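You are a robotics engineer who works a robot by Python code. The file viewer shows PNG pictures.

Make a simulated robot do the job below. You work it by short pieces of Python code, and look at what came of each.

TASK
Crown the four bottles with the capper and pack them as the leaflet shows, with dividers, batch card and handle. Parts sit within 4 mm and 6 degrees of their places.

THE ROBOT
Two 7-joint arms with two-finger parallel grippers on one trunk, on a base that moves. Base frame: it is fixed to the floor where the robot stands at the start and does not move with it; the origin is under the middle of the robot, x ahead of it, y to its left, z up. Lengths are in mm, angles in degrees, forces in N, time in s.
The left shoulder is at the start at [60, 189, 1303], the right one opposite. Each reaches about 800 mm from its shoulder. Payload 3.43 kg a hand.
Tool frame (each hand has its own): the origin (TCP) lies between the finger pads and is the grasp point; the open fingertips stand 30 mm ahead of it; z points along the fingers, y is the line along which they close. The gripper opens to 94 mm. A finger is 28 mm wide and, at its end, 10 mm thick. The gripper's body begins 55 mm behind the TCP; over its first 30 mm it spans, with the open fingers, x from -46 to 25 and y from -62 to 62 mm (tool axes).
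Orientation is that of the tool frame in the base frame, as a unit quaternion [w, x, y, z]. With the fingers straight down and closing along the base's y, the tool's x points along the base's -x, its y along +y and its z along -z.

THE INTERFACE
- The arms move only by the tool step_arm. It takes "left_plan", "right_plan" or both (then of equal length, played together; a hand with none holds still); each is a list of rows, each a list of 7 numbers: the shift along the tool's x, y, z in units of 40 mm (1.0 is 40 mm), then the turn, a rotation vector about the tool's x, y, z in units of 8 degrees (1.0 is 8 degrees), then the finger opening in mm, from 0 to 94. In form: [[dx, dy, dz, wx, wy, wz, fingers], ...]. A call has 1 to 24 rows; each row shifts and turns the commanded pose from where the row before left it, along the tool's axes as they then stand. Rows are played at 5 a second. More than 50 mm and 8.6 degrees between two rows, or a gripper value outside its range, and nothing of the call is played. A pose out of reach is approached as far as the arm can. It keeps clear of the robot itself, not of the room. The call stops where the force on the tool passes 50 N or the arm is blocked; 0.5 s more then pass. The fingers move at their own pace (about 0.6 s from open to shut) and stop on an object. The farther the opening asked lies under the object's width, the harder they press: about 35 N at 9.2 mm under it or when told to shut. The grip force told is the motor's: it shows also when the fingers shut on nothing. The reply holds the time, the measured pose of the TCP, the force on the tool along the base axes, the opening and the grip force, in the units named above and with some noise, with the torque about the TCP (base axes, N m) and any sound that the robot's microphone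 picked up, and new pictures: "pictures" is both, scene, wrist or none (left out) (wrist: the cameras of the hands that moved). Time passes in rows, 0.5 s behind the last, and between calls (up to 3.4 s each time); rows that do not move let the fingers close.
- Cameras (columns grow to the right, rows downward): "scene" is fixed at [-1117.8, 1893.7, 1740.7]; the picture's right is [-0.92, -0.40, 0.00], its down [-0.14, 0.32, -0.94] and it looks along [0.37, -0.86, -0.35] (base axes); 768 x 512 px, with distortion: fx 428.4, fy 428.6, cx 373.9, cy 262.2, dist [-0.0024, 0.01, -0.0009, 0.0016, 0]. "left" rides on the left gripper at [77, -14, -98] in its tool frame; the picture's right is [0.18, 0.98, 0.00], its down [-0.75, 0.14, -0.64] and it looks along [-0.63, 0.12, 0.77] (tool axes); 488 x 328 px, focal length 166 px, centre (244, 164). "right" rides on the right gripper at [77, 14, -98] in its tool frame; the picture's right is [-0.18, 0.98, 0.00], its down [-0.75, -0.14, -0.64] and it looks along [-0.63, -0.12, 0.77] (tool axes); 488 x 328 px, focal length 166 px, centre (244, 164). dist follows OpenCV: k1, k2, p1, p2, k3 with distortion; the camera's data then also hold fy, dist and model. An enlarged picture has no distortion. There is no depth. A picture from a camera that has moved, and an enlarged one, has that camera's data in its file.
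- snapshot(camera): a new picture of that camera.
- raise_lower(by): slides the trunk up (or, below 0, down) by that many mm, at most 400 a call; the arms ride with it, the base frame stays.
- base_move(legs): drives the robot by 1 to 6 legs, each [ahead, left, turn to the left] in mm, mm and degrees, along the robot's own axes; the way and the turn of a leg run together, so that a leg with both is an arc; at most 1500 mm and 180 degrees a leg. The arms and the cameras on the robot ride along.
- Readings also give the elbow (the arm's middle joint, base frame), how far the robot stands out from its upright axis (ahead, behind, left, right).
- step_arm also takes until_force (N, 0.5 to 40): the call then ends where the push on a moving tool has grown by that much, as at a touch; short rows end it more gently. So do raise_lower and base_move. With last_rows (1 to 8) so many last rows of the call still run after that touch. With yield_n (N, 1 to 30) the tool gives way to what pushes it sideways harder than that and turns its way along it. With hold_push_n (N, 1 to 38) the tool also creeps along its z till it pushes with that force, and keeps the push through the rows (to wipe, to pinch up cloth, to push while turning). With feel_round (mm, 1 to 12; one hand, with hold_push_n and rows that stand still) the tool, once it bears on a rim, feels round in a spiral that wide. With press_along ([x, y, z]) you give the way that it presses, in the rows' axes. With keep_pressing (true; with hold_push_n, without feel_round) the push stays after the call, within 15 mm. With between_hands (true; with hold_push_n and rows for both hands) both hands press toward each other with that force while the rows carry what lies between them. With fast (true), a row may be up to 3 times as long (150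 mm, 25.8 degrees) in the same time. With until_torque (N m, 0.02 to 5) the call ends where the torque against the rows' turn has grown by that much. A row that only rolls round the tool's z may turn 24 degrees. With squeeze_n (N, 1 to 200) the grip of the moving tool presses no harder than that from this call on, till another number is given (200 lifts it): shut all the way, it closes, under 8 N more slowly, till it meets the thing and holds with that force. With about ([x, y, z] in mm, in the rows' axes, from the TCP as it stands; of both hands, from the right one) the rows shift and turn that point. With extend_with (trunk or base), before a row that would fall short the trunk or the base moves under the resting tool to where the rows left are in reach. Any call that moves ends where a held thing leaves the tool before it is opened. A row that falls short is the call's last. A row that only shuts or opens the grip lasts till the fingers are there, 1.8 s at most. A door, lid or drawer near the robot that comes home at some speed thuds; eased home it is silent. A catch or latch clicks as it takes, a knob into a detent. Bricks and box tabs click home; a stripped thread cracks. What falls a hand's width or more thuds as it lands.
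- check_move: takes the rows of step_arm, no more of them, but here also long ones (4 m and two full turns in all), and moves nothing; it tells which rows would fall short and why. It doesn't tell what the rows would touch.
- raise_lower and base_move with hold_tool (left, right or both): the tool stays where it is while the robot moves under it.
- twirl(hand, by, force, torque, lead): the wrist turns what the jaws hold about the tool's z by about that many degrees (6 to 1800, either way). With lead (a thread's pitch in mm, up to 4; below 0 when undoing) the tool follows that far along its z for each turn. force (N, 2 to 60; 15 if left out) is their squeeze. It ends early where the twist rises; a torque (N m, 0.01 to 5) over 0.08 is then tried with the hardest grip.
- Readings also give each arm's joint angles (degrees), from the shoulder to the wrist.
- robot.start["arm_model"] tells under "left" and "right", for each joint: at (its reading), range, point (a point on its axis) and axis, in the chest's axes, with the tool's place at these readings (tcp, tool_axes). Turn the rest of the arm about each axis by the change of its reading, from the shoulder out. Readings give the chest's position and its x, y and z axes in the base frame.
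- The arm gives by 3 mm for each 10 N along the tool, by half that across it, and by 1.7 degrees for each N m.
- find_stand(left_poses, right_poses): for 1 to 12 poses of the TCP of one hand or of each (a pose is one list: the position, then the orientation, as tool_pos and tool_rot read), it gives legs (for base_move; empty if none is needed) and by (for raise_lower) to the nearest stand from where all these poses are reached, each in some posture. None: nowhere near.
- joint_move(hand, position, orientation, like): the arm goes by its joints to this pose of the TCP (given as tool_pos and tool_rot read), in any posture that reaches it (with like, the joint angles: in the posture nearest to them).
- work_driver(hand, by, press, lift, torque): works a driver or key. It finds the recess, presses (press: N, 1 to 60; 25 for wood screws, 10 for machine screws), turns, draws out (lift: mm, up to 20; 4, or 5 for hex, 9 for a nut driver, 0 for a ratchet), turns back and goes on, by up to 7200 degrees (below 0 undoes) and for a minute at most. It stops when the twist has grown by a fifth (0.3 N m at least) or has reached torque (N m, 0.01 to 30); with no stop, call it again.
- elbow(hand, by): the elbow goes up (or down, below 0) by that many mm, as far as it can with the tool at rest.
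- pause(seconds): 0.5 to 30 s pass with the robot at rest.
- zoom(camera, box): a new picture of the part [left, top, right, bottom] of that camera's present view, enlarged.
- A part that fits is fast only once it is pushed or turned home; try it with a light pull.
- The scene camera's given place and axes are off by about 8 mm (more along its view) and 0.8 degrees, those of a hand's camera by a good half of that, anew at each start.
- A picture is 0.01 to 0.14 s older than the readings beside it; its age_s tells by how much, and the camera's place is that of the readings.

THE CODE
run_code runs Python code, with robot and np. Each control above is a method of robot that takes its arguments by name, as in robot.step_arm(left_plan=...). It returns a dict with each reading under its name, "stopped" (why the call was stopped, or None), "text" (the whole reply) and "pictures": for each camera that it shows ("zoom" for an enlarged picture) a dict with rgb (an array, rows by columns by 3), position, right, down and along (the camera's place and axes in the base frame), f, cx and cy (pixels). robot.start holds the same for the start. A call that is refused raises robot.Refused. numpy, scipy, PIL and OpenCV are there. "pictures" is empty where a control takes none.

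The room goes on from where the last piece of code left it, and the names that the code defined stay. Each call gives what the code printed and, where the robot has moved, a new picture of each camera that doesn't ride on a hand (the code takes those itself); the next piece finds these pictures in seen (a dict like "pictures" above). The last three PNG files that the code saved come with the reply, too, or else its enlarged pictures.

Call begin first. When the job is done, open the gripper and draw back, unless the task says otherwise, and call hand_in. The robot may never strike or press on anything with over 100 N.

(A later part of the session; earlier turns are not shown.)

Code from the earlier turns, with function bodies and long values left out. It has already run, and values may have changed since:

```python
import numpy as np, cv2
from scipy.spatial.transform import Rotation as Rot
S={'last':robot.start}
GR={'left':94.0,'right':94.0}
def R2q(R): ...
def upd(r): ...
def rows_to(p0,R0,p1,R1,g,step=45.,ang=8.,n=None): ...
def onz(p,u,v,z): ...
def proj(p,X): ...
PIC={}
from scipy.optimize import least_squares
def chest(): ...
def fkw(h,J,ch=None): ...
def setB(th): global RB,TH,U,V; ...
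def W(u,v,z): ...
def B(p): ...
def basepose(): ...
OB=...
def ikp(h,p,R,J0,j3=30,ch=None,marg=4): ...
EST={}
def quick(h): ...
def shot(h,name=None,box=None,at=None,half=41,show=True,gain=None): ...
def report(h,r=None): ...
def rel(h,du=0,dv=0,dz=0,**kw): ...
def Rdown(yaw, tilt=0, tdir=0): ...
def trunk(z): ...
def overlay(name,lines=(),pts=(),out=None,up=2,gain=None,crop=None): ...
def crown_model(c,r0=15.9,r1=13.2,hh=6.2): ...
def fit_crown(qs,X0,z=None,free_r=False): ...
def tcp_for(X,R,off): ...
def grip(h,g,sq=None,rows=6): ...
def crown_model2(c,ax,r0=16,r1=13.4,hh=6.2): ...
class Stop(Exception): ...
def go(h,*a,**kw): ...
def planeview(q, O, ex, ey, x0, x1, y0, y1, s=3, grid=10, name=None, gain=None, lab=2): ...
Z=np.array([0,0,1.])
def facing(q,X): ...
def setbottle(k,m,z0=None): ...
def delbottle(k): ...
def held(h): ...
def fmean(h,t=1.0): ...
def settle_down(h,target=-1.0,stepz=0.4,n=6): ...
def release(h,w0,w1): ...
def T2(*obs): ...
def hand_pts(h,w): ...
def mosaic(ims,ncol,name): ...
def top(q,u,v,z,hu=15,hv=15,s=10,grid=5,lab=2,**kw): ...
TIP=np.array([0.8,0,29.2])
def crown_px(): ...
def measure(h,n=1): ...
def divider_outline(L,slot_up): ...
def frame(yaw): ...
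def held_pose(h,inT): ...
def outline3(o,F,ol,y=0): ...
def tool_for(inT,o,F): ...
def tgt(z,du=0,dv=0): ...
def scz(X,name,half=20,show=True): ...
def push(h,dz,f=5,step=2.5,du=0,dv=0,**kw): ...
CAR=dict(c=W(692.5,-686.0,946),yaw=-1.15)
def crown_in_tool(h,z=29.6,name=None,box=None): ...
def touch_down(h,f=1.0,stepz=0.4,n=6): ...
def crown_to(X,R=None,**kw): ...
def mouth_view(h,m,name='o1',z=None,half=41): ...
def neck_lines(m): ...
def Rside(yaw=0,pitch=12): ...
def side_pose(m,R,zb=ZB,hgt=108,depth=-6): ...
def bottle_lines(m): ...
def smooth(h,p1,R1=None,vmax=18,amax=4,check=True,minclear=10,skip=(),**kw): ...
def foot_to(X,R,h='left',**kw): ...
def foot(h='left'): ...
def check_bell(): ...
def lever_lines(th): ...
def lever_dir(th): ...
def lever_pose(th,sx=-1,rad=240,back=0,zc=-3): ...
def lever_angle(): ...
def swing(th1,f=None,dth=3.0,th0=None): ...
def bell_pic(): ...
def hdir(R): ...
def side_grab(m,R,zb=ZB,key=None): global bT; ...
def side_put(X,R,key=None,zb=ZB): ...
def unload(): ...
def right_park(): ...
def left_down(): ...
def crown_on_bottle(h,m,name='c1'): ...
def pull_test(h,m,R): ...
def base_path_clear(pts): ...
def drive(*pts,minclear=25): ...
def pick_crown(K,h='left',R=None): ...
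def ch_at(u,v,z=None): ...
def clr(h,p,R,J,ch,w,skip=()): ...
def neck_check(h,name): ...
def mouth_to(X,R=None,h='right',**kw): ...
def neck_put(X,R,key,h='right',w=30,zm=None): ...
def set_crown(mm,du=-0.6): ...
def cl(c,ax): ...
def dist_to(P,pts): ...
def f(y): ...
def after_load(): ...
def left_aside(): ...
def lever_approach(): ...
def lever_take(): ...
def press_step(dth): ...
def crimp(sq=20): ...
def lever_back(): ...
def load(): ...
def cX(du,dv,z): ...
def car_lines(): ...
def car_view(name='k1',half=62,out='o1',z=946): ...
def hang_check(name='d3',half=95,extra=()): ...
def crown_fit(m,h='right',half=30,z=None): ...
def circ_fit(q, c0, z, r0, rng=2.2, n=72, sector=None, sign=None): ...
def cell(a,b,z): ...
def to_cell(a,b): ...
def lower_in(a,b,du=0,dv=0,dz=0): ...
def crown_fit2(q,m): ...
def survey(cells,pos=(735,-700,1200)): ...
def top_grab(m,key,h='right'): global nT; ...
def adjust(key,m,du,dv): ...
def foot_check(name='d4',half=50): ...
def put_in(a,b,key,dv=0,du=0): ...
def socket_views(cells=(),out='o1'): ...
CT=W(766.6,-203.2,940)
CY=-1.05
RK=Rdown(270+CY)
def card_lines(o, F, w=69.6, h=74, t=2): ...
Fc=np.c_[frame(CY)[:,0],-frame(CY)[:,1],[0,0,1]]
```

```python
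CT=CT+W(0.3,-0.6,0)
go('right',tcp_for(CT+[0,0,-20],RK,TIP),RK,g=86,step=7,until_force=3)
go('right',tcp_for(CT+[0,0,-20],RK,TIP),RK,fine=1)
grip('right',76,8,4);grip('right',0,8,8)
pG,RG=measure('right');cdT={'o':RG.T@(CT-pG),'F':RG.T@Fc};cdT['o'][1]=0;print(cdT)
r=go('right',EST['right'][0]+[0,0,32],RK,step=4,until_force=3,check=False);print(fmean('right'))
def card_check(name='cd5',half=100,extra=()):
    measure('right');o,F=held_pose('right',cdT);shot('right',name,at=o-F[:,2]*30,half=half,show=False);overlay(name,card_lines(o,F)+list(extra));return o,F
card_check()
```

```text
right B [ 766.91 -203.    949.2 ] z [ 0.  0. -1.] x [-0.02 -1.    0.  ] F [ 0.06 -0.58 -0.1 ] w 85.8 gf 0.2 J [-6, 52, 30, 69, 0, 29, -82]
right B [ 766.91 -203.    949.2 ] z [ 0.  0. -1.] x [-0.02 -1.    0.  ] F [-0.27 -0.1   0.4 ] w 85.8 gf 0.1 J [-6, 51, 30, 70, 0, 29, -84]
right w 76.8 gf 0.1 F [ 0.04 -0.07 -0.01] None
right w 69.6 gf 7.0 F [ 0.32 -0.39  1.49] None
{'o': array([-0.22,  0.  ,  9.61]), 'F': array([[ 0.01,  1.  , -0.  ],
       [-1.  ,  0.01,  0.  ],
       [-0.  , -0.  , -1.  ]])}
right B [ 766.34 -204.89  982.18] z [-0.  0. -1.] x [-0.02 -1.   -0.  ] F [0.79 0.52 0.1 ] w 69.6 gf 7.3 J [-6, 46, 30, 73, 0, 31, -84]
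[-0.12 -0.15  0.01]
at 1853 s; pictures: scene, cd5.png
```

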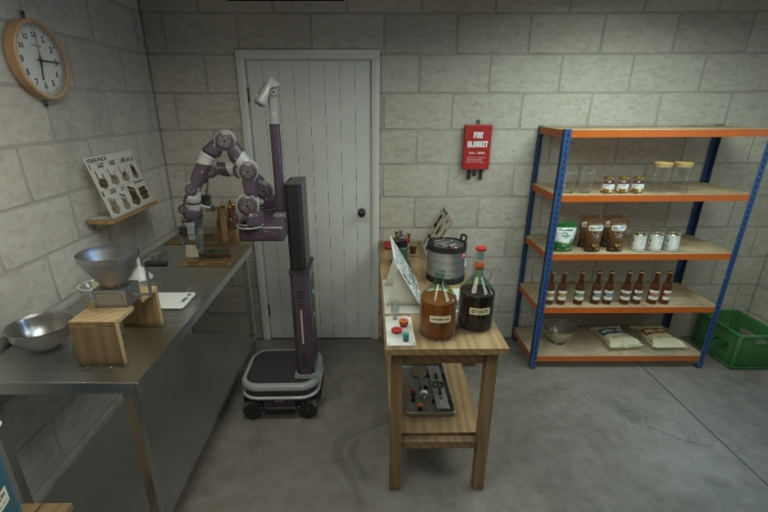

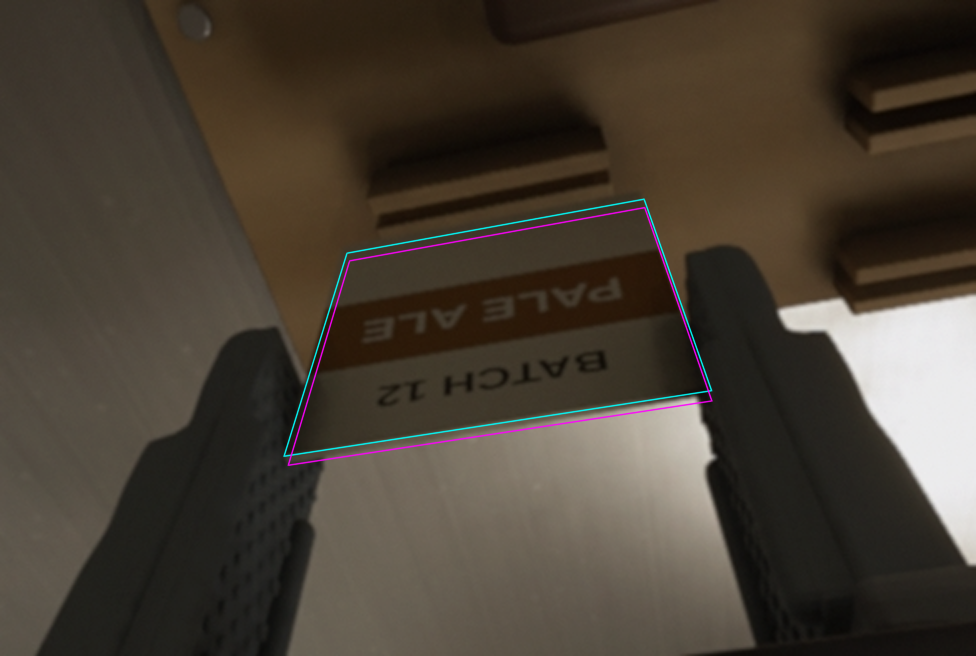

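```python
HC=74.
def card_frame(yaw,lean=0):
    # yaw: heading of the 'across' axis; print normal = across turned -90; lean>0 tips the top away from the print side
    F0=np.c_[frame(yaw)[:,0],-frame(yaw)[:,1],[0,0,1]]
    return Rot.from_rotvec(-F0[:,0]*np.radians(lean)).as_matrix()@F0
def card_to(bot,F,sm=False,**kw):
    o=bot+F[:,2]*HC;R=F@cdT['F'].T;p=o-R@cdT['o']
    return smooth('right',p,R,**kw) if sm else go('right',p,R,**kw)
FS=card_frame(-0.6);print(B(card_frame(-0.6,15)[:,2]))
SB=W(632,-157.3,866)
card_to(W(700,-175,915),FS,sm=True)
card_to(SB+[0,0,24],FS,sm=True,minclear=0)
card_to(SB+[0,0,17],FS,fine=1)
slotL=[np.array([W(677.8,-160.3,878),W(558.4,-159.3,878),W(558.4,-153.9,878),W(677.8,-154.9,878),W(677.8,-160.3,878)])]
o,F=card_check(half=80,extra=slotL);print(B(o-F[:,2]*HC))
```

```text
[0.   0.26 0.97]
right B [ 698.66 -175.    996.83] z [ 0.01  0.   -1.  ] x [-0. -1. -0.] F [ 0.05 -0.13  0.2 ] w 69.6 gf 8.2 J [-11, 33, 37, 88, 0, 22, -79]
right B [ 632.45 -158.37  974.81] z [-0.  0. -1.] x [-0. -1. -0.] F [ 0.76 -0.02  0.1 ] w 69.6 gf 7.6 J [-16, 29, 44, 96, 1, 11, -74]
right B [ 632.01 -157.53  966.61] z [-0.  0. -1.] x [-0.01 -1.   -0.  ] F [-0.08 -0.41 -0.3 ] w 69.6 gf 7.3 J [-16, 30, 44, 95, 1, 10, -74]
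[ 633.31 -157.52  882.41]
at 1858 s; pictures: scene, cd5.png
```

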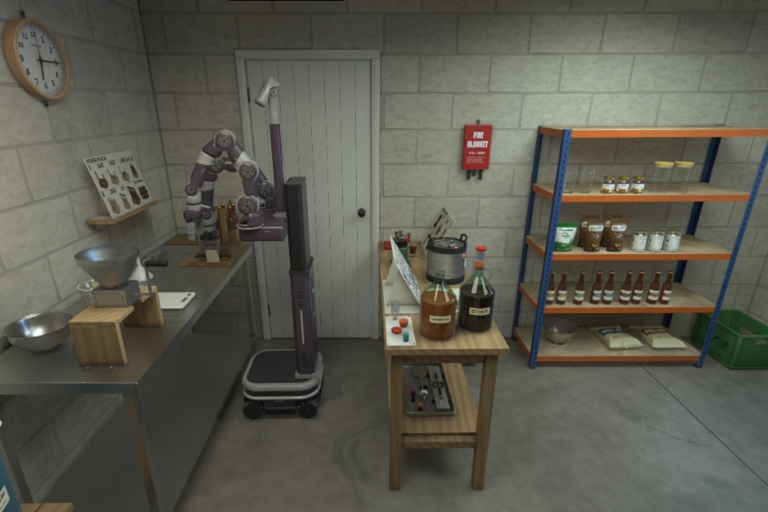

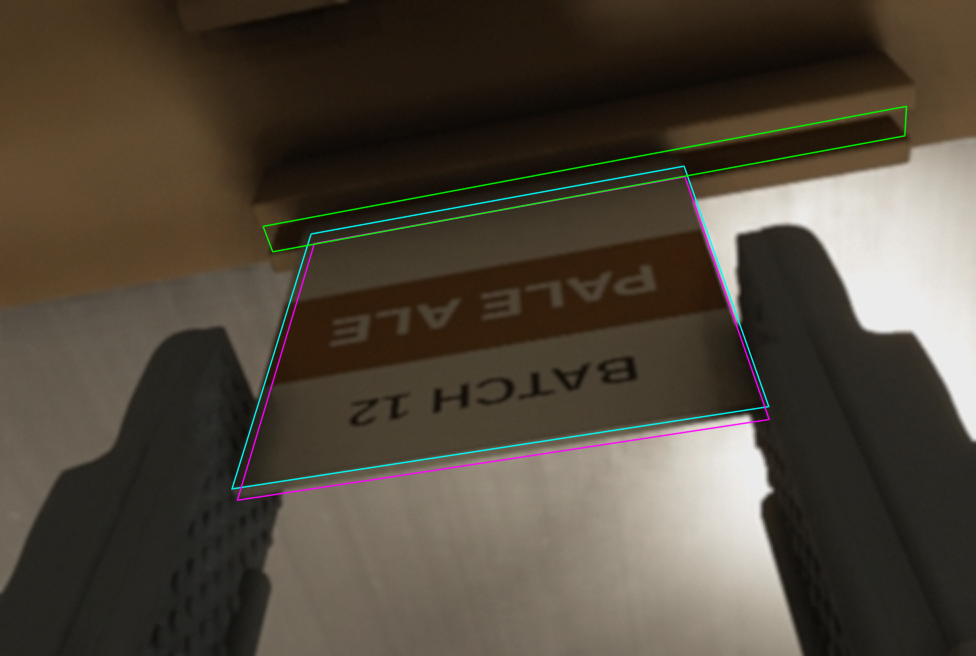

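```python
rel('right',dv=0.4,n=1)
push('right',-22,2,1.5);o,F=card_check(half=80,extra=slotL);print(B(o-F[:,2]*HC))
```

```text
right B [ 633.53 -157.35  966.02] z [-0.  0. -1.] x [-0.01 -1.   -0.  ] F [ 0.44  0.24 -0.6 ] w 69.6 gf 7.3 J [-16, 30, 44, 95, 1, 10, -74]
moved [ -0.37   0.71 -17.12] now [ 633.16 -156.63  948.9 ] F [-0.32 -0.39  0.  ] T [-0.02  0.01  0.  ] | stopped in row 12 (right hand): the force on the tool change []
[ 632.92 -156.49  865.23]
at 1863 s; pictures: scene, cd5.png
```

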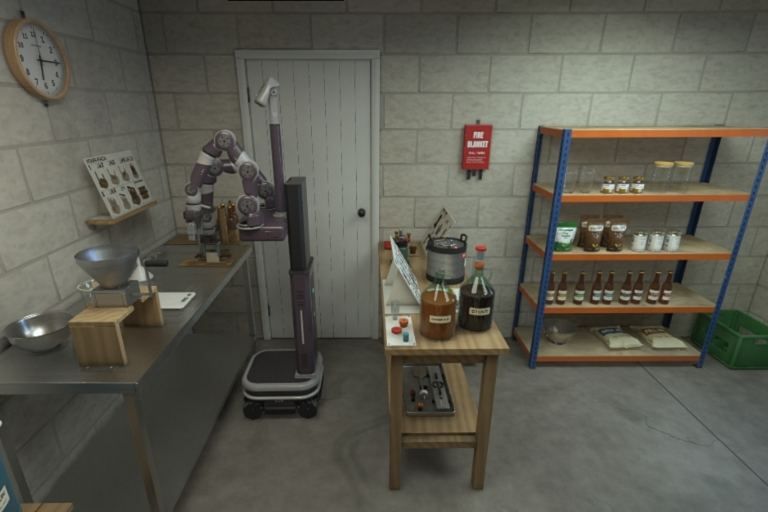

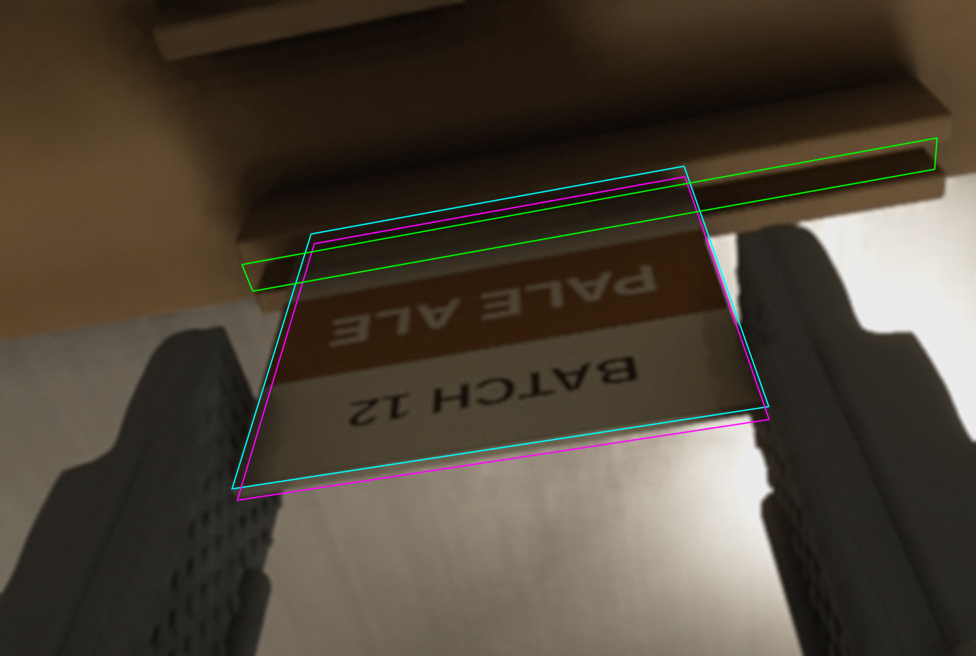

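```python
rel('right',dz=0.8,n=1)
def turn_about(h,X,axis,deg,n,**kw):
    p0,R0_=EST[h];rows=[];p,R=p0,R0_
    for t in np.linspace(0,1,n+1)[1:]:
        Rr=Rot.from_rotvec(np.array(axis)*np.radians(deg*t)).as_matrix();p1=X+Rr@(p0-X);R1=Rr@R0_
        rows+=rows_to(p,R,p1,R1,GR[h],n=1);p,R=p1,R1
    t=robot.check_move(**{h+'_plan':rows})['text'];assert t.startswith('every row'),t
    r=upd(robot.step_arm(**{h+'_plan':rows},**kw));quick(h);report(h);print(r['stopped']);return r
o,F=held_pose('right',cdT);X=o-F[:,2]*(HC-6)
turn_about('right',X,-FS[:,0],13,13,until_force=2)
o,F=card_check(half=80,extra=slotL);print(B(o-F[:,2]*HC),B(F[:,2]),fmean('right'))
```

```text
right B [ 633.15 -156.63  949.65] z [-0.  0. -1.] x [-0. -1. -0.] F [ 0.22 -1.2  -0.6 ] w 69.6 gf 7.1 J [-16, 33, 44, 93, 1, 9, -74]
right B [ 633.57 -148.52  949.83] z [-0.   -0.11 -0.99] x [-0.01 -0.99  0.11] F [0.7  0.56 0.4 ] w 69.6 gf 7.4 J [-21, 32, 49, 87, -22, 16, -47]
stopped in row 8 (right hand): the force on the tool changed by as much as was asked; the commanded pose now lies on the row's line, as far along as the tool got
[ 633.35 -159.33  867.19] [0.   0.12 0.99] [0.02 0.9  0.  ]
at 1867 s; pictures: scene, cd5.png
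```

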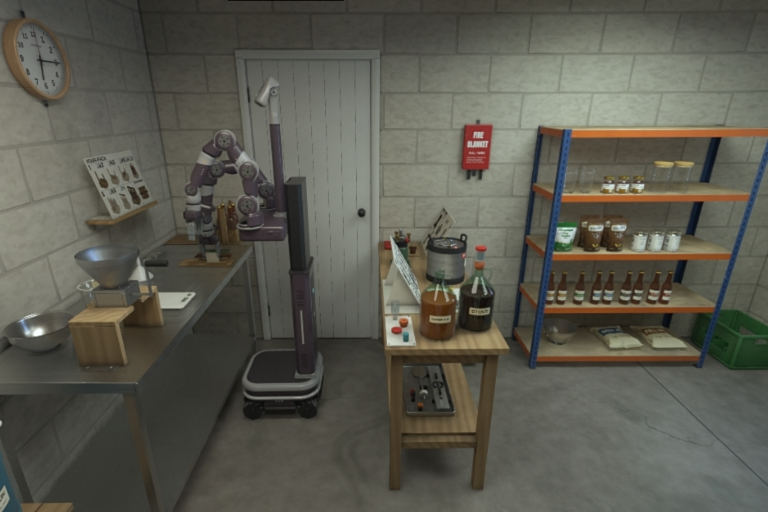

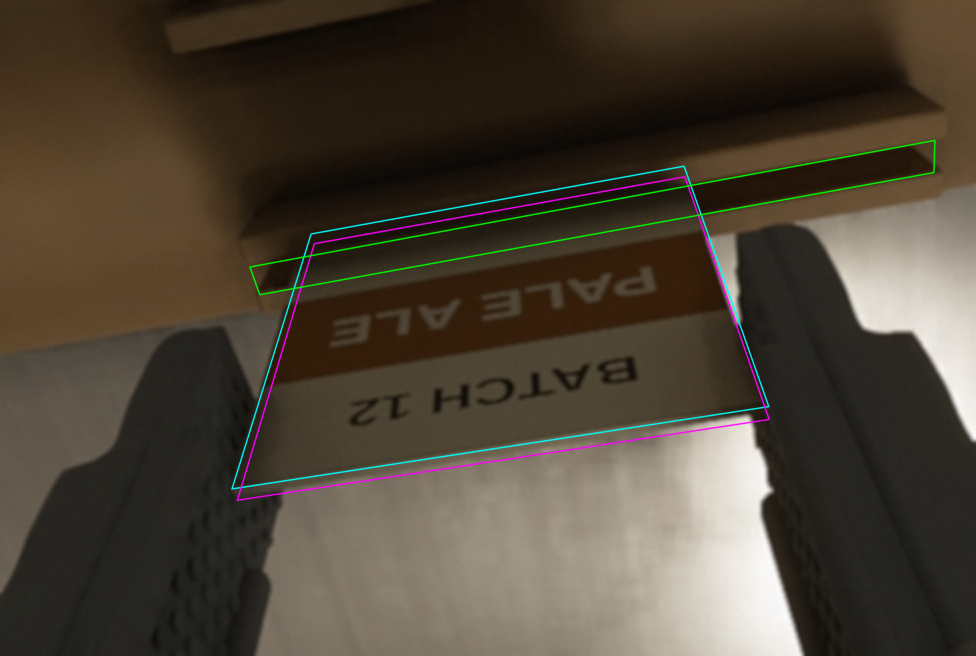

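```python
rel('right',dv=0.7,n=1)
o,F=held_pose('right',cdT);X=o-F[:,2]*HC
turn_about('right',X,-FS[:,0],5,6,until_force=2)
o,F=held_pose('right',cdT);print(B(o),B(F[:,2]),fmean('right'))
release('right',70,88)
o,F=card_check(half=80,extra=slotL)
```

```text
right B [ 633.66 -148.81  950.22] z [-0.   -0.12 -0.99] x [-0.01 -0.99  0.12] F [ 0.6   0.83 -0.4 ] w 69.6 gf 6.7 J [-22, 31, 50, 87, -23, 16, -45]
right B [ 632.45 -147.27  949.93] z [-0.   -0.14 -0.99] x [-0.   -0.99  0.14] F [ 0.17  0.14 -0.7 ] w 69.6 gf 7.3 J [-23, 31, 50, 86, -25, 18, -43]
stopped in row 3 (right hand): the force on the tool changed by as much as was asked; the commanded pose now lies on the row's line, as far along as the tool got
[ 632.4  -148.45  940.39] [0.   0.15 0.99] [0.01 1.15 0.08]
released w 87.6 [0.93 0.35 0.4 ] None []
at 1874 s; pictures: scene, cd5.png
```

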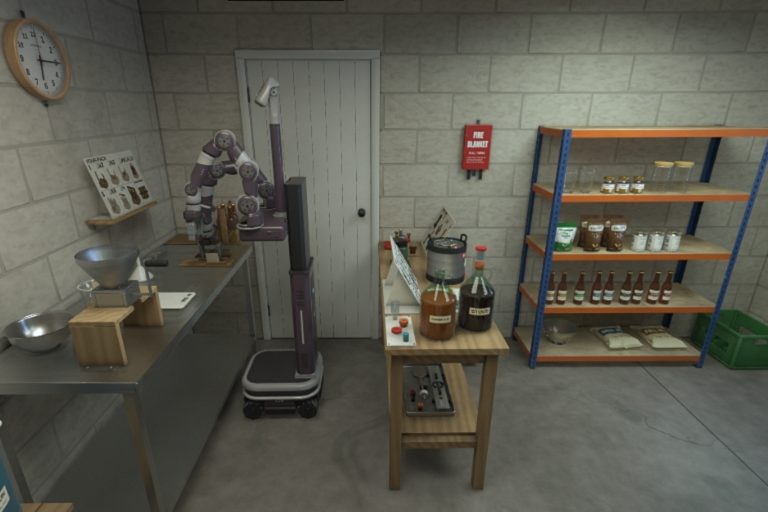

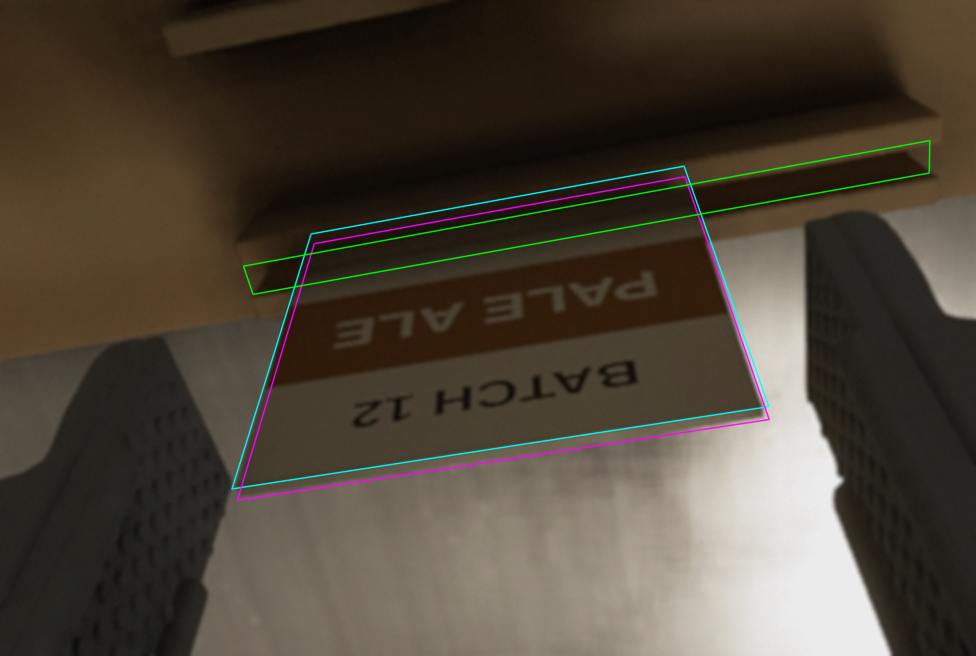

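```python
PIC['cd6']=PIC['cd5'];o6,F6=o,F
go('right',EST['right'][0]+[0,0,40],g=90,step=10,check=False)
RK2=Rdown(270-0.6,15,90-0.6);print(B(RK2[:,2]),B(RK2[:,0]))
go('right',W(632,-175,990),RK2,ang=3)
measure('right');shot('right','cd7',at=o6+[0,0,-25],half=70,show=False);overlay('cd7',card_lines(o6,F6)+slotL)
```

```text
right B [ 632.27 -148.04  991.9 ] z [-0.   -0.15 -0.99] x [-0.   -0.99  0.15] F [ 0.05 -0.13  0.6 ] w 89.5 gf 0.1 J [-23, 25, 48, 91, -22, 21, -46]
[ 0.    0.26 -0.97] [-0.01 -0.97 -0.26]
right B [ 632.16 -174.81  988.08] z [ 0.01  0.26 -0.97] x [-0.01 -0.97 -0.26] F [-1.49  0.35 -0.1 ] w 89.5 gf 0.0 J [-4, 13, 66, 84, 45, 22, -129]
at 1877 s; pictures: scene, cd7.png
```

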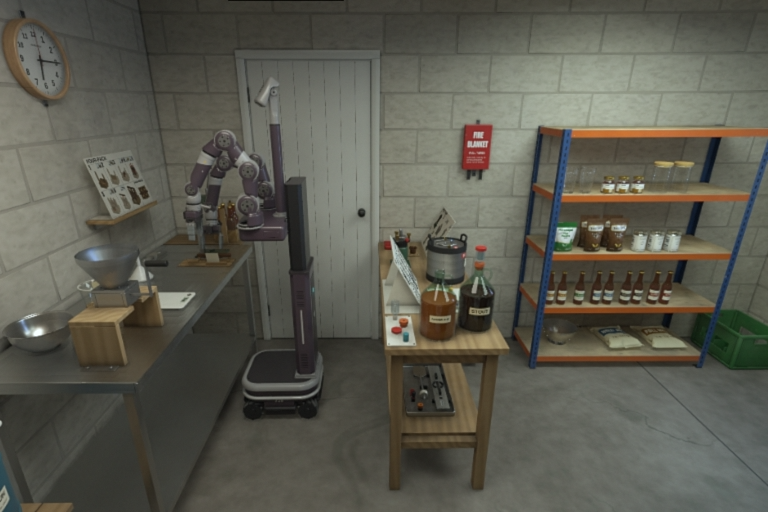

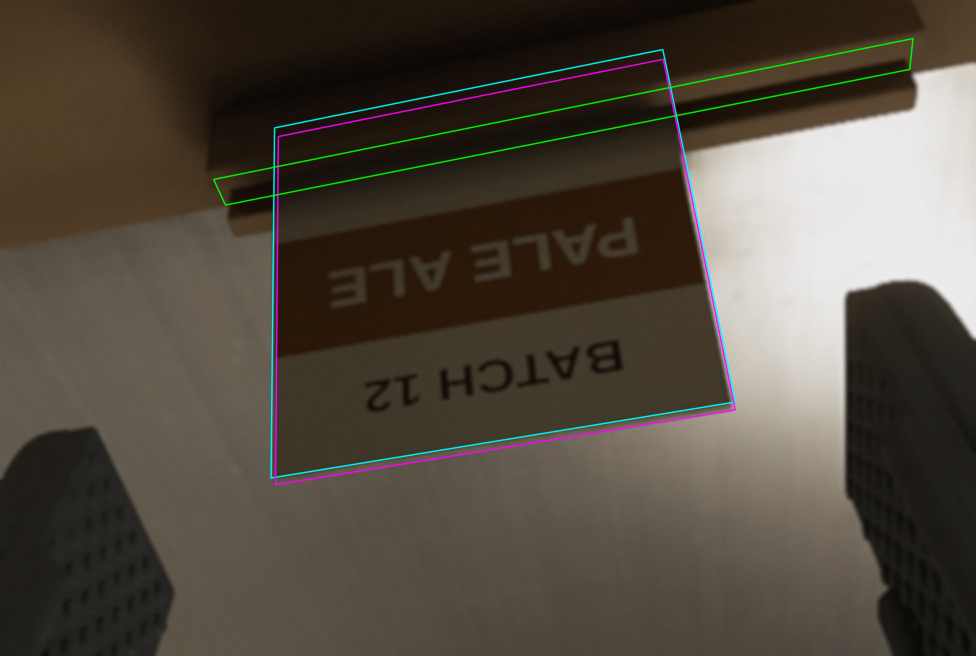

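```python
a=T2(('cd6',236,493),('cd7',272,477));b=T2(('cd6',764,414),('cd7',731,405));print(B((a+b)/2),B(o6))
CT2=o6+W(0.2,0.6,-0.5);FC2=card_frame(-0.6,9)
OFF2=np.array([-11.0,0,15.0])
gp=tcp_for(CT2,RK2,OFF2)
go('right',gp-RK2[:,2]*25,RK2,g=86,step=10,check=False)
go('right',gp,RK2,step=6,until_force=3,check=False)
go('right',gp,RK2,fine=1,g=78)
measure('right');shot('right','cd8',at=CT2+[0,0,-25],half=85,show=False);overlay('cd8',card_lines(CT2,FC2))
p,R=EST['right'];print(R.T@(CT2-p))
```

```text
[ 668.  -147.7  938.3] [0.0, 0.0]
    [ 598.4 -147.1  939.3] [0.0, 0.0]
[ 633.16 -147.39  938.76] [ 632.66 -147.92  939.89]
right B [ 632.64 -168.29  975.18] z [ 0.    0.26 -0.97] x [-0.01 -0.97 -0.26] F [-0.03 -0.31 -0.3 ] w 86.6 gf 0.1 J [-5, 15, 68, 81, 47, 21, -129]
right B [ 632.71 -161.82  951.03] z [ 0.    0.26 -0.97] x [-0.01 -0.97 -0.26] F [-0.37 -1.04 -0.3 ] w 86.6 gf 0.1 J [-6, 19, 71, 76, 50, 20, -132]
right B [ 632.71 -161.82  951.03] z [ 0.    0.26 -0.97] x [-0.01 -0.97 -0.26] F [ 0.1  -0.27  0.8 ] w 77.6 gf 0.1 J [-6, 19, 71, 76, 50, 20, -131]
[-11.3   -1.2   15.07]
at 1882 s; pictures: scene, cd8.png
```

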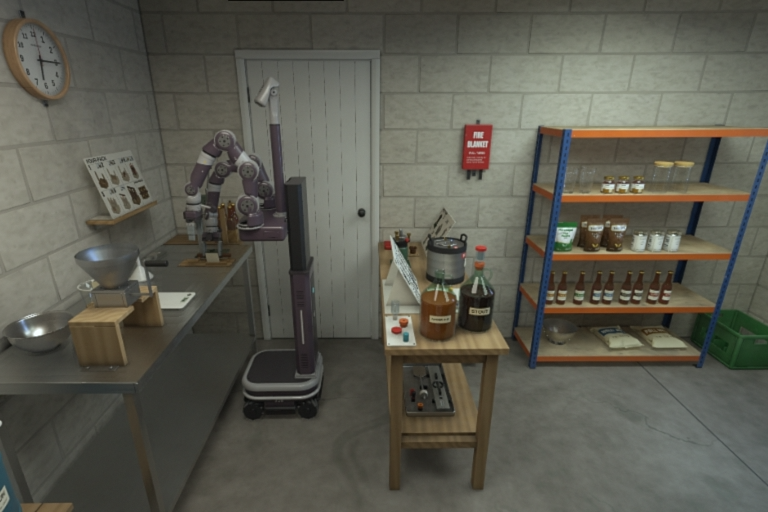

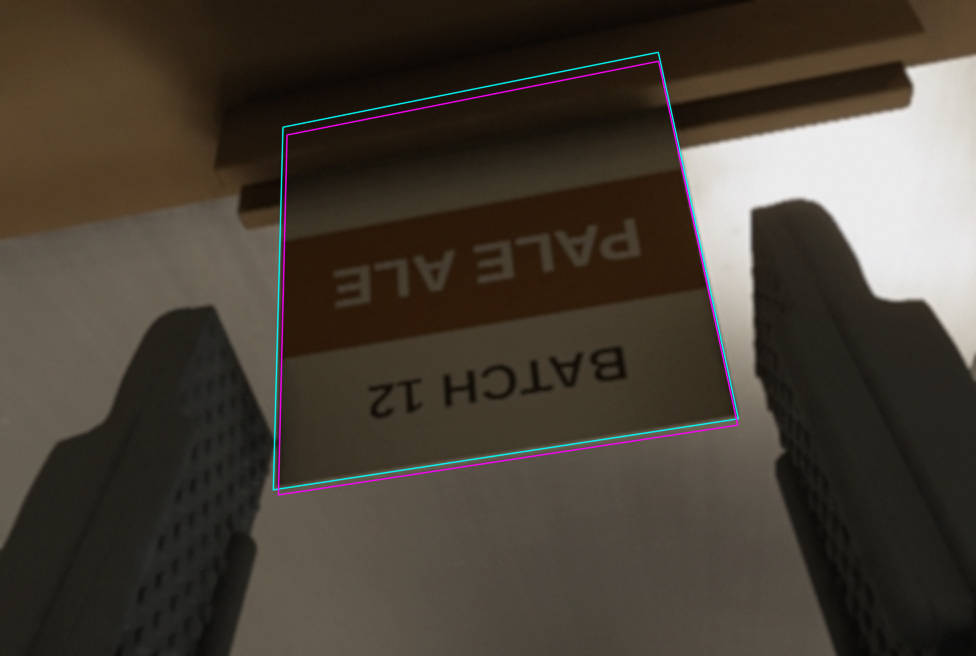

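```python
grip('right',75,10,3);grip('right',0,10,8)
pG,RG=measure('right');cdT={'o':RG.T@(CT2-pG),'F':RG.T@FC2};cdT['o'][1]=0;print(cdT)
r=go('right',EST['right'][0]+FC2[:,2]*5,step=2,until_force=3,check=False);print(fmean('right'))
q1=shot('right','h1',box=[164,60,324,200],show=False);upd(robot.pause(seconds=3));q2=shot('right','h2',box=[164,60,324,200],show=False)
print(cv2.phaseCorrelate(cv2.cvtColor(q1['rgb'],cv2.COLOR_RGB2GRAY).astype(np.float32)[90:230,150:340],cv2.cvtColor(q2['rgb'],cv2.COLOR_RGB2GRAY).astype(np.float32)[90:230,150:340]))
card_check(half=85)
```

```text
right w 74.8 gf 0.0 F [-0.18 -0.09 -0.02] None
right w 69.5 gf 8.5 F [ 0.3  -0.33  1.72] None
{'o': array([-11.3 ,   0.  ,  15.71]), 'F': array([[-0.  ,  0.91, -0.41],
       [-1.  ,  0.  ,  0.  ],
       [-0.  , -0.41, -0.91]])}
right B [ 632.01 -161.5   956.59] z [-0.    0.26 -0.97] x [-0.01 -0.97 -0.26] F [-0.81 -1.06  0.9 ] w 69.5 gf 8.0 J [-7, 19, 70, 77, 49, 20, -129]
[-0.54 -1.63  0.47]
((-0.013602054377329864, -0.04545874943512729), 0.9896386732105855)
at 1892 s; pictures: scene, cd5.png
```

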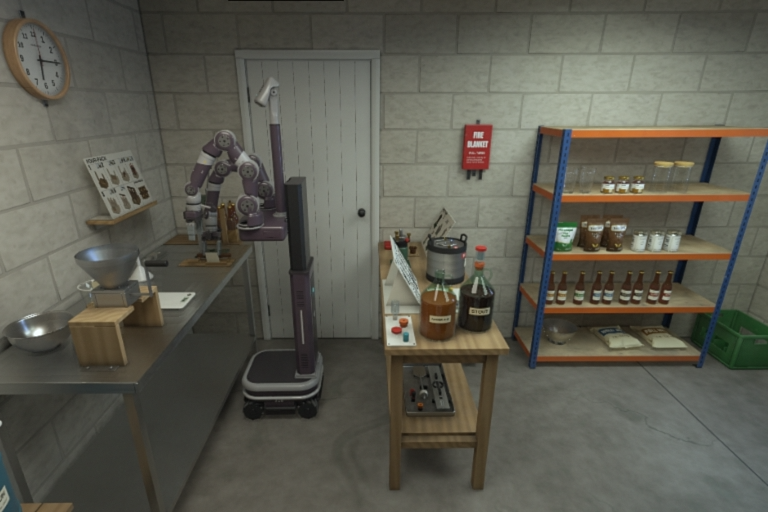

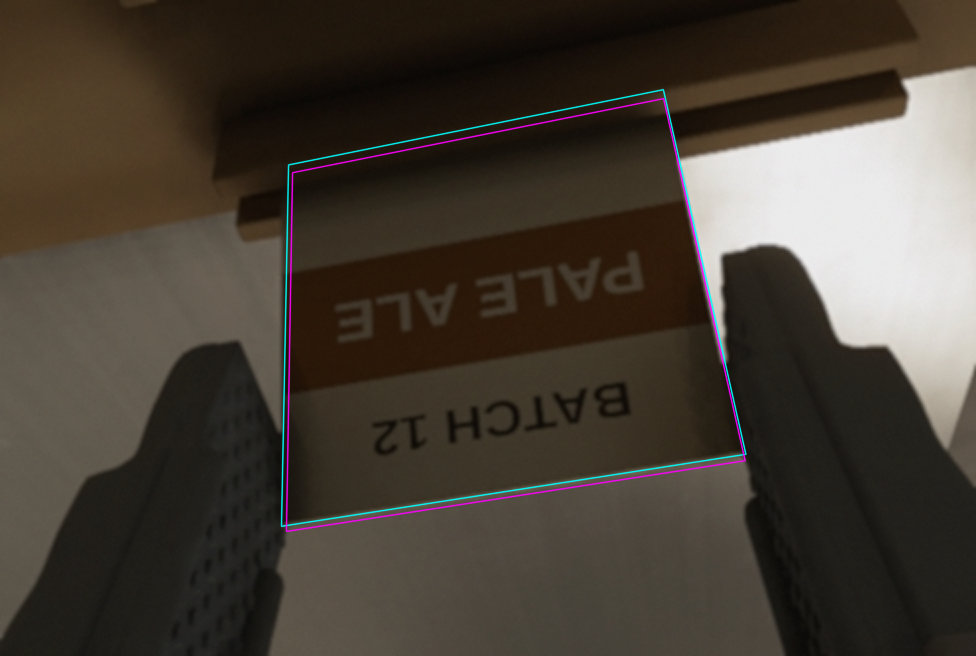

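```python
rel('right',dv=-0.7,n=1)
r=go('right',EST['right'][0]+FC2[:,2]*25,step=3,until_force=3,check=False);print(fmean('right'))
FP=card_frame(CAR['yaw']-90);print(B(FP[:,1]))
card_to(W(640,-170,960),card_frame(-20,3),sm=True)
card_to(W(660,-220,1020),FP,sm=True)
o,F=card_check(half=80);print(B(EST['right'][1][:,2]))
```

```text
right B [ 633.03 -160.04  956.25] z [-0.    0.26 -0.97] x [-0.01 -0.97 -0.26] F [-0.25 -0.55  0.4 ] w 69.5 gf 8.3 J [-7, 19, 70, 77, 49, 20, -130]
right B [ 633.08 -156.13  980.94] z [-0.    0.26 -0.97] x [-0.01 -0.97 -0.26] F [ 0.17  0.36 -0.5 ] w 69.5 gf 7.3 J [-7, 15, 67, 82, 46, 21, -126]
[-0.28  0.04  0.02]
[-1.    0.02  0.  ]
right B [ 635.27 -181.55 1044.3 ] z [ 0.12  0.34 -0.93] x [-0.31 -0.88 -0.36] F [-0.37 -1.04  0.3 ] w 69.5 gf 7.6 J [1, 0, 66, 92, 56, 24, -123]
right B [ 642.68 -219.23 1103.28] z [ 0.41 -0.01 -0.91] x [-0.91  0.02 -0.41] F [0.01 0.98 0.5 ] w 69.5 gf 8.0 J [-7, -15, 62, 109, 92, -3, -84]
[ 0.41 -0.01 -0.91]
at 1903 s; pictures: scene, cd5.png
```

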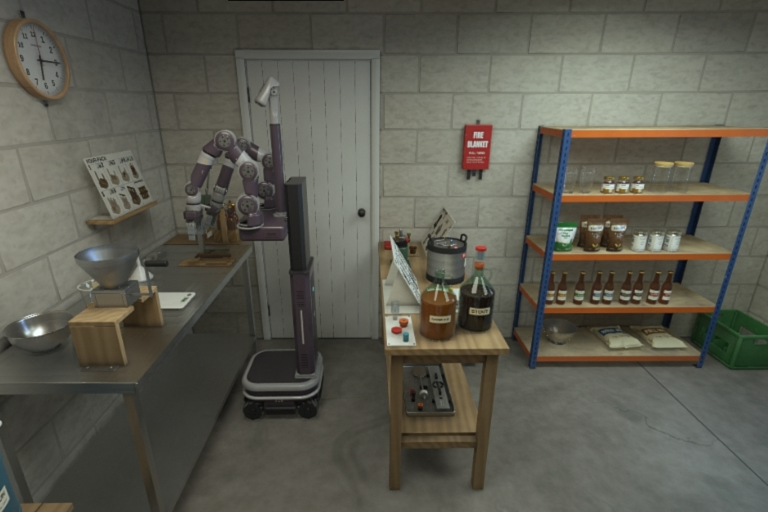

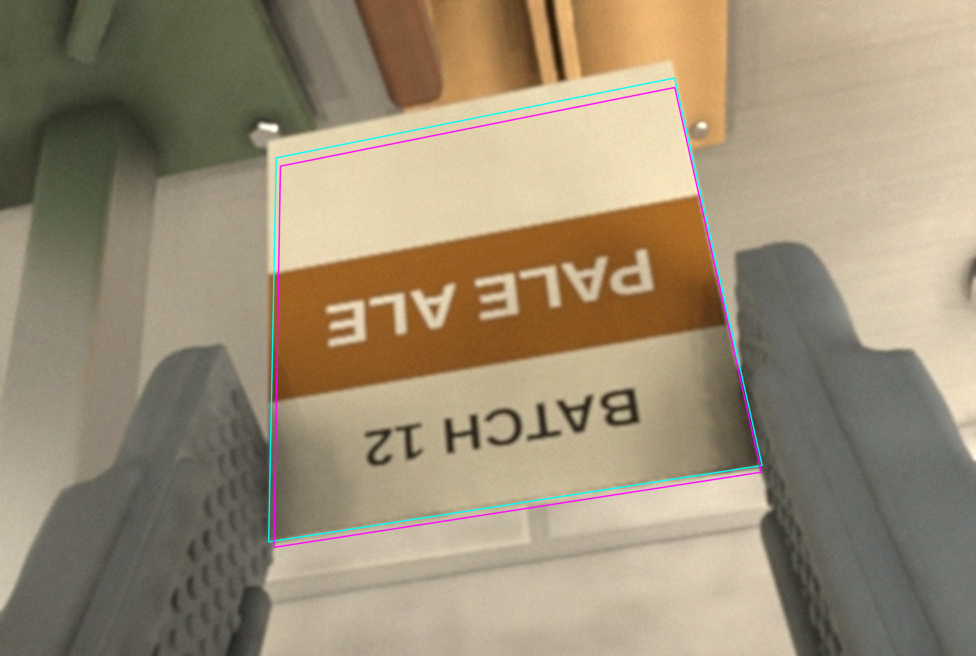

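```python
def edge_fit(q,A,B_,rng=7,lo=0.12,hi=0.88,n=30):
    a=cv2.GaussianBlur(q['rgb'].astype(np.float32),(0,0),0.9);A=np.array(A,float);B_=np.array(B_,float);d=(B_-A)/np.linalg.norm(B_-A);nn=np.array([-d[1],d[0]]);P=[]
    s=np.linspace(-rng,rng,int(rng*8)+1)
    for t in np.linspace(lo,hi,n):
        px=(A+(B_-A)*t+s[:,None]*nn-0.5).astype(np.float32);v=cv2.remap(a,px[None,:,0],px[None,:,1],cv2.INTER_CUBIC)[0]
        g=np.linalg.norm(v[4:]-v[:-4],axis=1);k=g.argmax();P.append((t,s[k+2]))
    P=np.array(P);c=least_squares(lambda y:y[0]+y[1]*P[:,0]-P[:,1],[np.median(P[:,1]),0],loss='cauchy',f_scale=0.2).x
    return A+c[0]*nn,B_+(c[0]+c[1])*nn
def isect(L1,L2):
    t=np.linalg.solve(np.c_[L1[1]-L1[0],L2[0]-L2[1]],L2[0]-L1[0]);return L1[0]+t[0]*(L1[1]-L1[0])
q=PIC['cd5'];c4=np.array([(270,540),(761,464),(670,61),(267,142)])/2
Ls=[edge_fit(q,c4[i],c4[(i+1)%4],2.5,hi=0.88 if i!=3 else 0.7,lo=0.12 if i!=1 else 0.3) for i in range(4)];c4=np.array([isect(Ls[i-1],Ls[i]) for i in range(4)]);print(c4*2)
p,R=q['tool']
def card_fit(q,c4,w=70.,h=None):
    p,R=q['tool']
    def mk(y):
        F=Rot.from_rotvec(y[3:6]).as_matrix()@cdT['F'];return cdT['o']+y[:3],F,(y[6] if h is None else h)
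    def f(y):
        o,F,hh=mk(y);X=np.array([o+F[:,0]*a*w/2+F[:,1]*1-F[:,2]*b*hh for a,b in ((1,0),(-1,0),(-1,1),(1,1))])@R.T+p
        return (proj(q,X)-c4).ravel()
    s_=least_squares(f,[0,0,0,0,0,0,76.]);o,F,hh=mk(s_.x);print('o',o.round(2),'rot',np.degrees(s_.x[3:6]).round(2),'h',round(hh,2),'res',abs(s_.fun).max().round(2),'bot',(o-F[:,2]*hh).round(2));return o,F,hh
for w in (69.5,70.): card_fit(q,c4,w)
qs=scz(o-[0,0,38],'e1',12,False)
planeview(qs,o,-U,Z,-70,20,-100,10,7,5,name='o1')
```

```text
[[269.8  541.92]
 [760.97 468.33]
 [666.57  60.7 ]
 [267.77 140.84]]
o [-12.    -0.03  16.29] rot [0.86 2.01 0.66] h 76.22 res 0.77 bot [21.41 -0.97 84.79]
o [-12.64  -0.15  17.07] rot [0.86 2.01 0.66] h 76.77 res 0.77 bot [21.01 -1.09 86.06]
at 1903 s; pictures: o1.png
```

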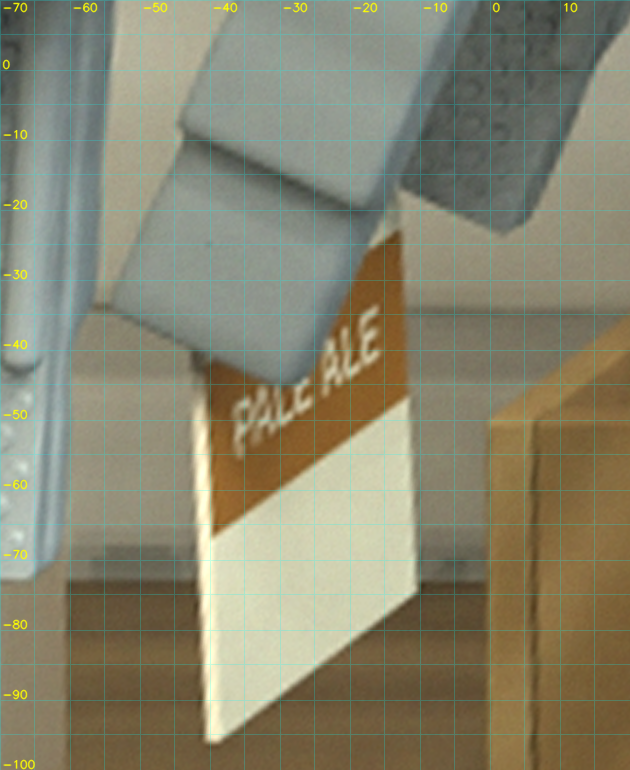

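```python
o,F,HC=card_fit(q,c4,69.7);cdT={'o':o,'F':F}
def card_lines(o,F,w=69.7,h=None,t=2):
    h=HC if h is None else h
    return [np.array([o+F[:,0]*a*w/2+F[:,1]*s*t/2-F[:,2]*b*h for a,b in ((1,0),(-1,0),(-1,1),(1,1),(1,0))]) for s in (1,-1)]
FP=card_frame(CAR['yaw']-90,-2.5)
def card_tool(bot,F): o=bot+F[:,2]*HC;R=F@cdT['F'].T;return o-R@cdT['o'],R
pP,RP=card_tool(cX(-75.6,0,913),FP);print(B(pP),B(RP[:,2]))
c0=chest();bp=basepose()[0]
for bu,bv in ((235,-370),(235,-460),(120,-460),(50,-460),(50,-400)):
  for cz in (1200,1285,1380):
    ch=ch_at(bu,bv,cz)
    for j3 in (10,40):
        J,e,ea=ikp('right',pP,RP,[10,30,10,100,0,-20,0],j3=j3,ch=ch)
        print(bu,bv,cz,np.round(J),e,ea,clr('right',pP,RP,J,ch,70,skip=('carrier','bA','bD')))
```

```text
o [-12.25  -0.08  16.6 ] rot [0.86 2.01 0.66] h 76.44 res 0.77 bot [21.25 -1.02 85.3 ]
[ 594.69 -683.98  998.11] [ 0.48  0.01 -0.88]
235 -370 1200 [ 32.  27.  10. 142. -35. -27.   3.] 0.0 0.0 (37.0, 'bDn', np.int64(66))
235 -370 1200 [ 32.   7.  40. 124. -45. -21.  15.] 0.0 0.0 (37.0, 'bDn', np.int64(66))
235 -370 1285 [ 32.  47.  10. 137. -23. -41. -10.] 0.0 0.0 (37.0, 'bDn', np.int64(66))
235 -370 1285 [ 32.  28.  40. 119. -27. -35.  -6.] 0.0 0.0 (37.0, 'bDn', np.int64(66))
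235 -370 1380 [ 32.  68.  10. 125. -20. -49. -15.] 0.0 0.0 (17.5, 'wallR', np.int64(77))
235 -370 1380 [ 32.  50.  40. 106. -22. -43. -12.] 0.0 0.0 (32.8, 'wallR', np.int64(77))
235 -460 1200 [ 10.  20.  20. 143. -10. -31.   0.] 0.0 0.0 (37.0, 'bDn', np.int64(66))
235 -460 1200 [ 10.   5.  40. 131. -13. -25.   3.] 0.0 0.0 (37.0, 'bDn', np.int64(66))
235 -460 1285 [ 10.  49.  10. 143.  -7. -50.  -4.] 0.0 0.0 (37.0, 'bDn', np.int64(66))
235 -460 1285 [ 10.  29.  40. 125.  -8. -43.  -3.] 0.0 0.0 (37.0, 'bDn', np.int64(66))
235 -460 1380 [ 10.  70.  10. 131.  -6. -59.  -5.] 0.0 0.0 (37.0, 'bDn', np.int64(66))
235 -460 1380 [ 10.  52.  40. 112.  -7. -52.  -4.] 0.0 0.0 (37.0, 'bDn', np.int64(66))
120 -460 1200 [  6.  32.  10. 123. -15. -14.   9.] 0.0 0.0 (37.0, 'bDn', np.int64(66))
120 -460 1200 [  6.  14.  40. 105. -26.  -8.  21.] 0.0 0.0 (37.0, 'bDn', np.int64(66))
120 -460 1285 [  6.  48.  10. 119.  -8. -26.   2.] 0.0 0.0 (37.0, 'bDn', np.int64(66))
120 -460 1285 [  6.  31.  40. 100. -11. -20.   5.] 0.0 0.0 (37.0, 'bDn', np.int64(66))
120 -460 1380 [  6.  66.  10. 109.  -7. -34.   0.] 0.0 0.0 (37.0, 'bDn', np.int64(66))
120 -460 1380 [  6.  50.  40.  90.  -8. -28.   2.] 0.0 0.0 (37.0, 'bDn', np.int64(66))
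50 -460 1200 [  5.  38.  10. 106. -51.  -4.  46.] 0.0 0.0 (37.0, 'bDn', np.int64(66))
50 -460 1200 [   5.   22.   40.   87. -135.   -4.  131.] 0.0 0.0 (37.0, 'bDn', np.int64(66))
50 -460 1285 [  5.  52.  10. 103. -14. -13.   9.] 0.0 0.0 (37.0, 'bDn', np.int64(66))
50 -460 1285 [  5.  36.  40.  82. -24.  -8.  19.] 0.0 0.0 (37.0, 'bDn', np.int64(66))
50 -460 1380 [  5.  68.  10.  93.  -9. -19.   4.] 0.0 0.0 (37.0, 'bDn', np.int64(66))
50 -460 1380 [  5.  53.  40.  72. -13. -14.   8.] 0.0 0.0 (37.0, 'bDn', np.int64(66))
50 -400 1200 [ 14.  39.  10. 104. -88.  -7.  76.] 0.0 0.0 (37.0, 'bDn', np.int64(66))
50 -400 1200 [  14.   24.   40.   84. -127.   -9.  115.] 0.0 0.0 (37.0, 'bDn', np.int64(66))
50 -400 1285 [ 14.  52.  10. 100. -36. -12.  23.] 0.0 0.0 (37.0, 'bDn', np.int64(66))
50 -400 1285 [ 14.  37.  40.  79. -59.  -8.  46.] 0.0 0.0 (37.0, 'bDn', np.int64(66))
50 -400 1380 [ 14.  68.  10.  90. -24. -18.  11.] 0.0 0.0 (37.0, 'bDn', np.int64(66))
50 -400 1380 [ 14.  54.  40.  69. -34. -13.  22.] 0.0 0.0 (37.0, 'bDn', np.int64(66))
at 1903 s; pictures: none, as the robot has not moved
```

```python
card_to(W(635,-265,945),FP,sm=True)
print(B(np.array(S['last']['right_elbow'])) if 'right_elbow' in S['last'] else [k for k in S['last'] if 'elbow' in k])
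r=upd(robot.elbow(hand='right',by=60));quick('right');report('right');print([B(x).round() for x in fkw('right',S['last']['right_joint angles'])[2]])
print(base_path_clear([(200,-58),(200,-410)]))
card_check(half=80)
```

```text
right B [ 615.06 -263.2  1030.88] z [ 0.47  0.01 -0.88] x [-0.88  0.01 -0.47] F [-0.11  0.49 -1.  ] w 69.5 gf 8.6 J [5, 1, 67, 112, -7, -28, 2]
[ 483.45 -264.56 1481.4 ]
right B [ 614.79 -262.88 1031.08] z [ 0.47  0.01 -0.88] x [-0.88  0.01 -0.47] F [-0.31  0.03  0.1 ] w 69.5 gf 8.2 J [5, 1, 67, 112, -7, -28, 2]
[array([ 320., -248., 1196.]), array([ 320., -248., 1296.]), array([ 322., -248., 1455.]), array([ 482., -263., 1483.]), array([ 516., -266., 1397.]), array([ 516., -266., 1213.]), array([ 550., -265., 1151.])]
(np.float64(48.3), 'right', 'bA', np.int64(0))
at 1907 s; pictures: scene, cd5.png
```

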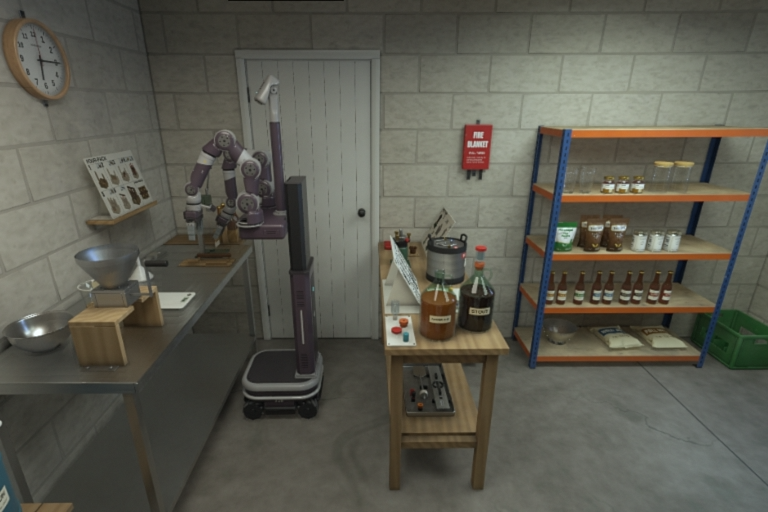

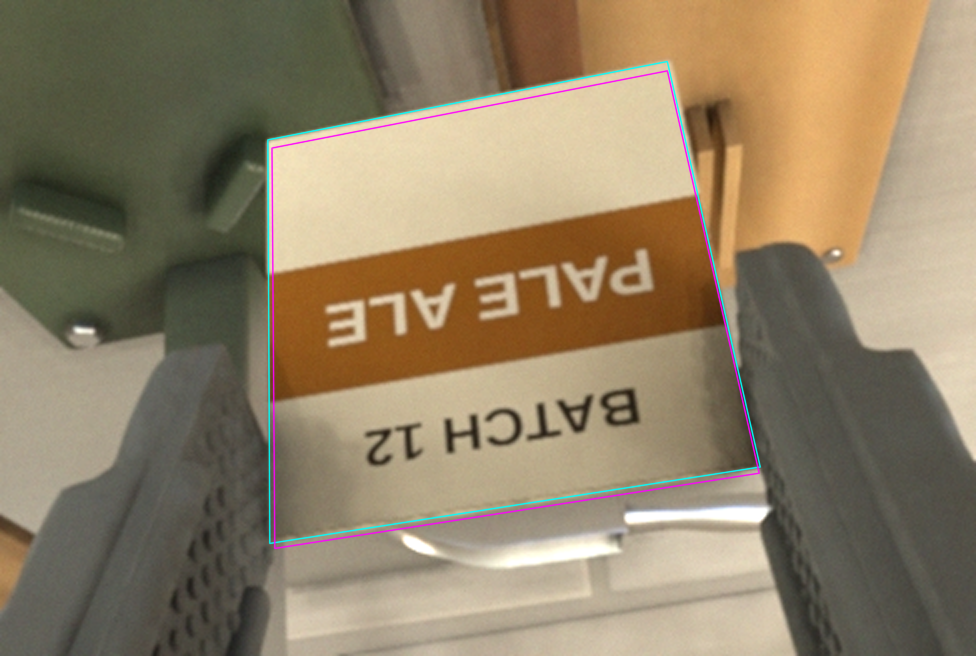

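```python
drive((200,-58),(200,-410))
for h in ('left','right'): quick(h);report(h)
card_to(cX(-110,0,935),FP,sm=True)
def pocket_lines():
    return [np.array([cX(-74.5,b*36.25,913),cX(-78.1,b*36.25,913),cX(-78.1,b*31,913)]) for b in (1,-1)]+[np.array([cX(-74.5,82,946),cX(-74.5,-82,946),cX(-74.5,-82,868),cX(-74.5,82,868),cX(-74.5,82,946)])]
card_to(cX(-92,0,948),FP,sm=True,minclear=0)
o,F=card_check(half=110,extra=pocket_lines())
shot('right','pk1',at=cX(-76,0,905),half=55,show=False);overlay('pk1',card_lines(o,F)+pocket_lines())
```

```text
base path (np.float64(48.3), 'right', 'bA', np.int64(0))
base [202.96 -57.07   0.  ] 24.5 None
base [ 194.83 -406.83    0.  ] 24.5 None
left B [ 509.49 -170.58 1162.76] z [ 0.07 -0.   -1.  ] x [-1.   -0.   -0.07] F [-0.2   0.75 -0.5 ] w 94.0 gf 0.1 J [11, -10, 35, 124, 1, 28, -12]
right B [ 551.54 -611.75 1031.78] z [ 0.47  0.01 -0.88] x [-0.88  0.01 -0.47] F [ 0.35  0.28 -0.2 ] w 69.5 gf 7.9 J [6, 1, 67, 112, -7, -28, 2]
right B [ 560.49 -686.12 1018.57] z [ 0.47  0.01 -0.88] x [-0.88  0.01 -0.47] F [-0.43 -0.46 -0.6 ] w 69.5 gf 7.7 J [24, 8, 63, 107, -26, -27, 3]
right B [ 578.65 -682.83 1032.68] z [ 0.48  0.01 -0.88] x [-0.88  0.01 -0.48] F [-0.27  0.12 -0.3 ] w 69.5 gf 8.1 J [22, 6, 60, 108, -28, -24, 7]
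at 1914 s; pictures: scene, cd5.png, pk1.png
```

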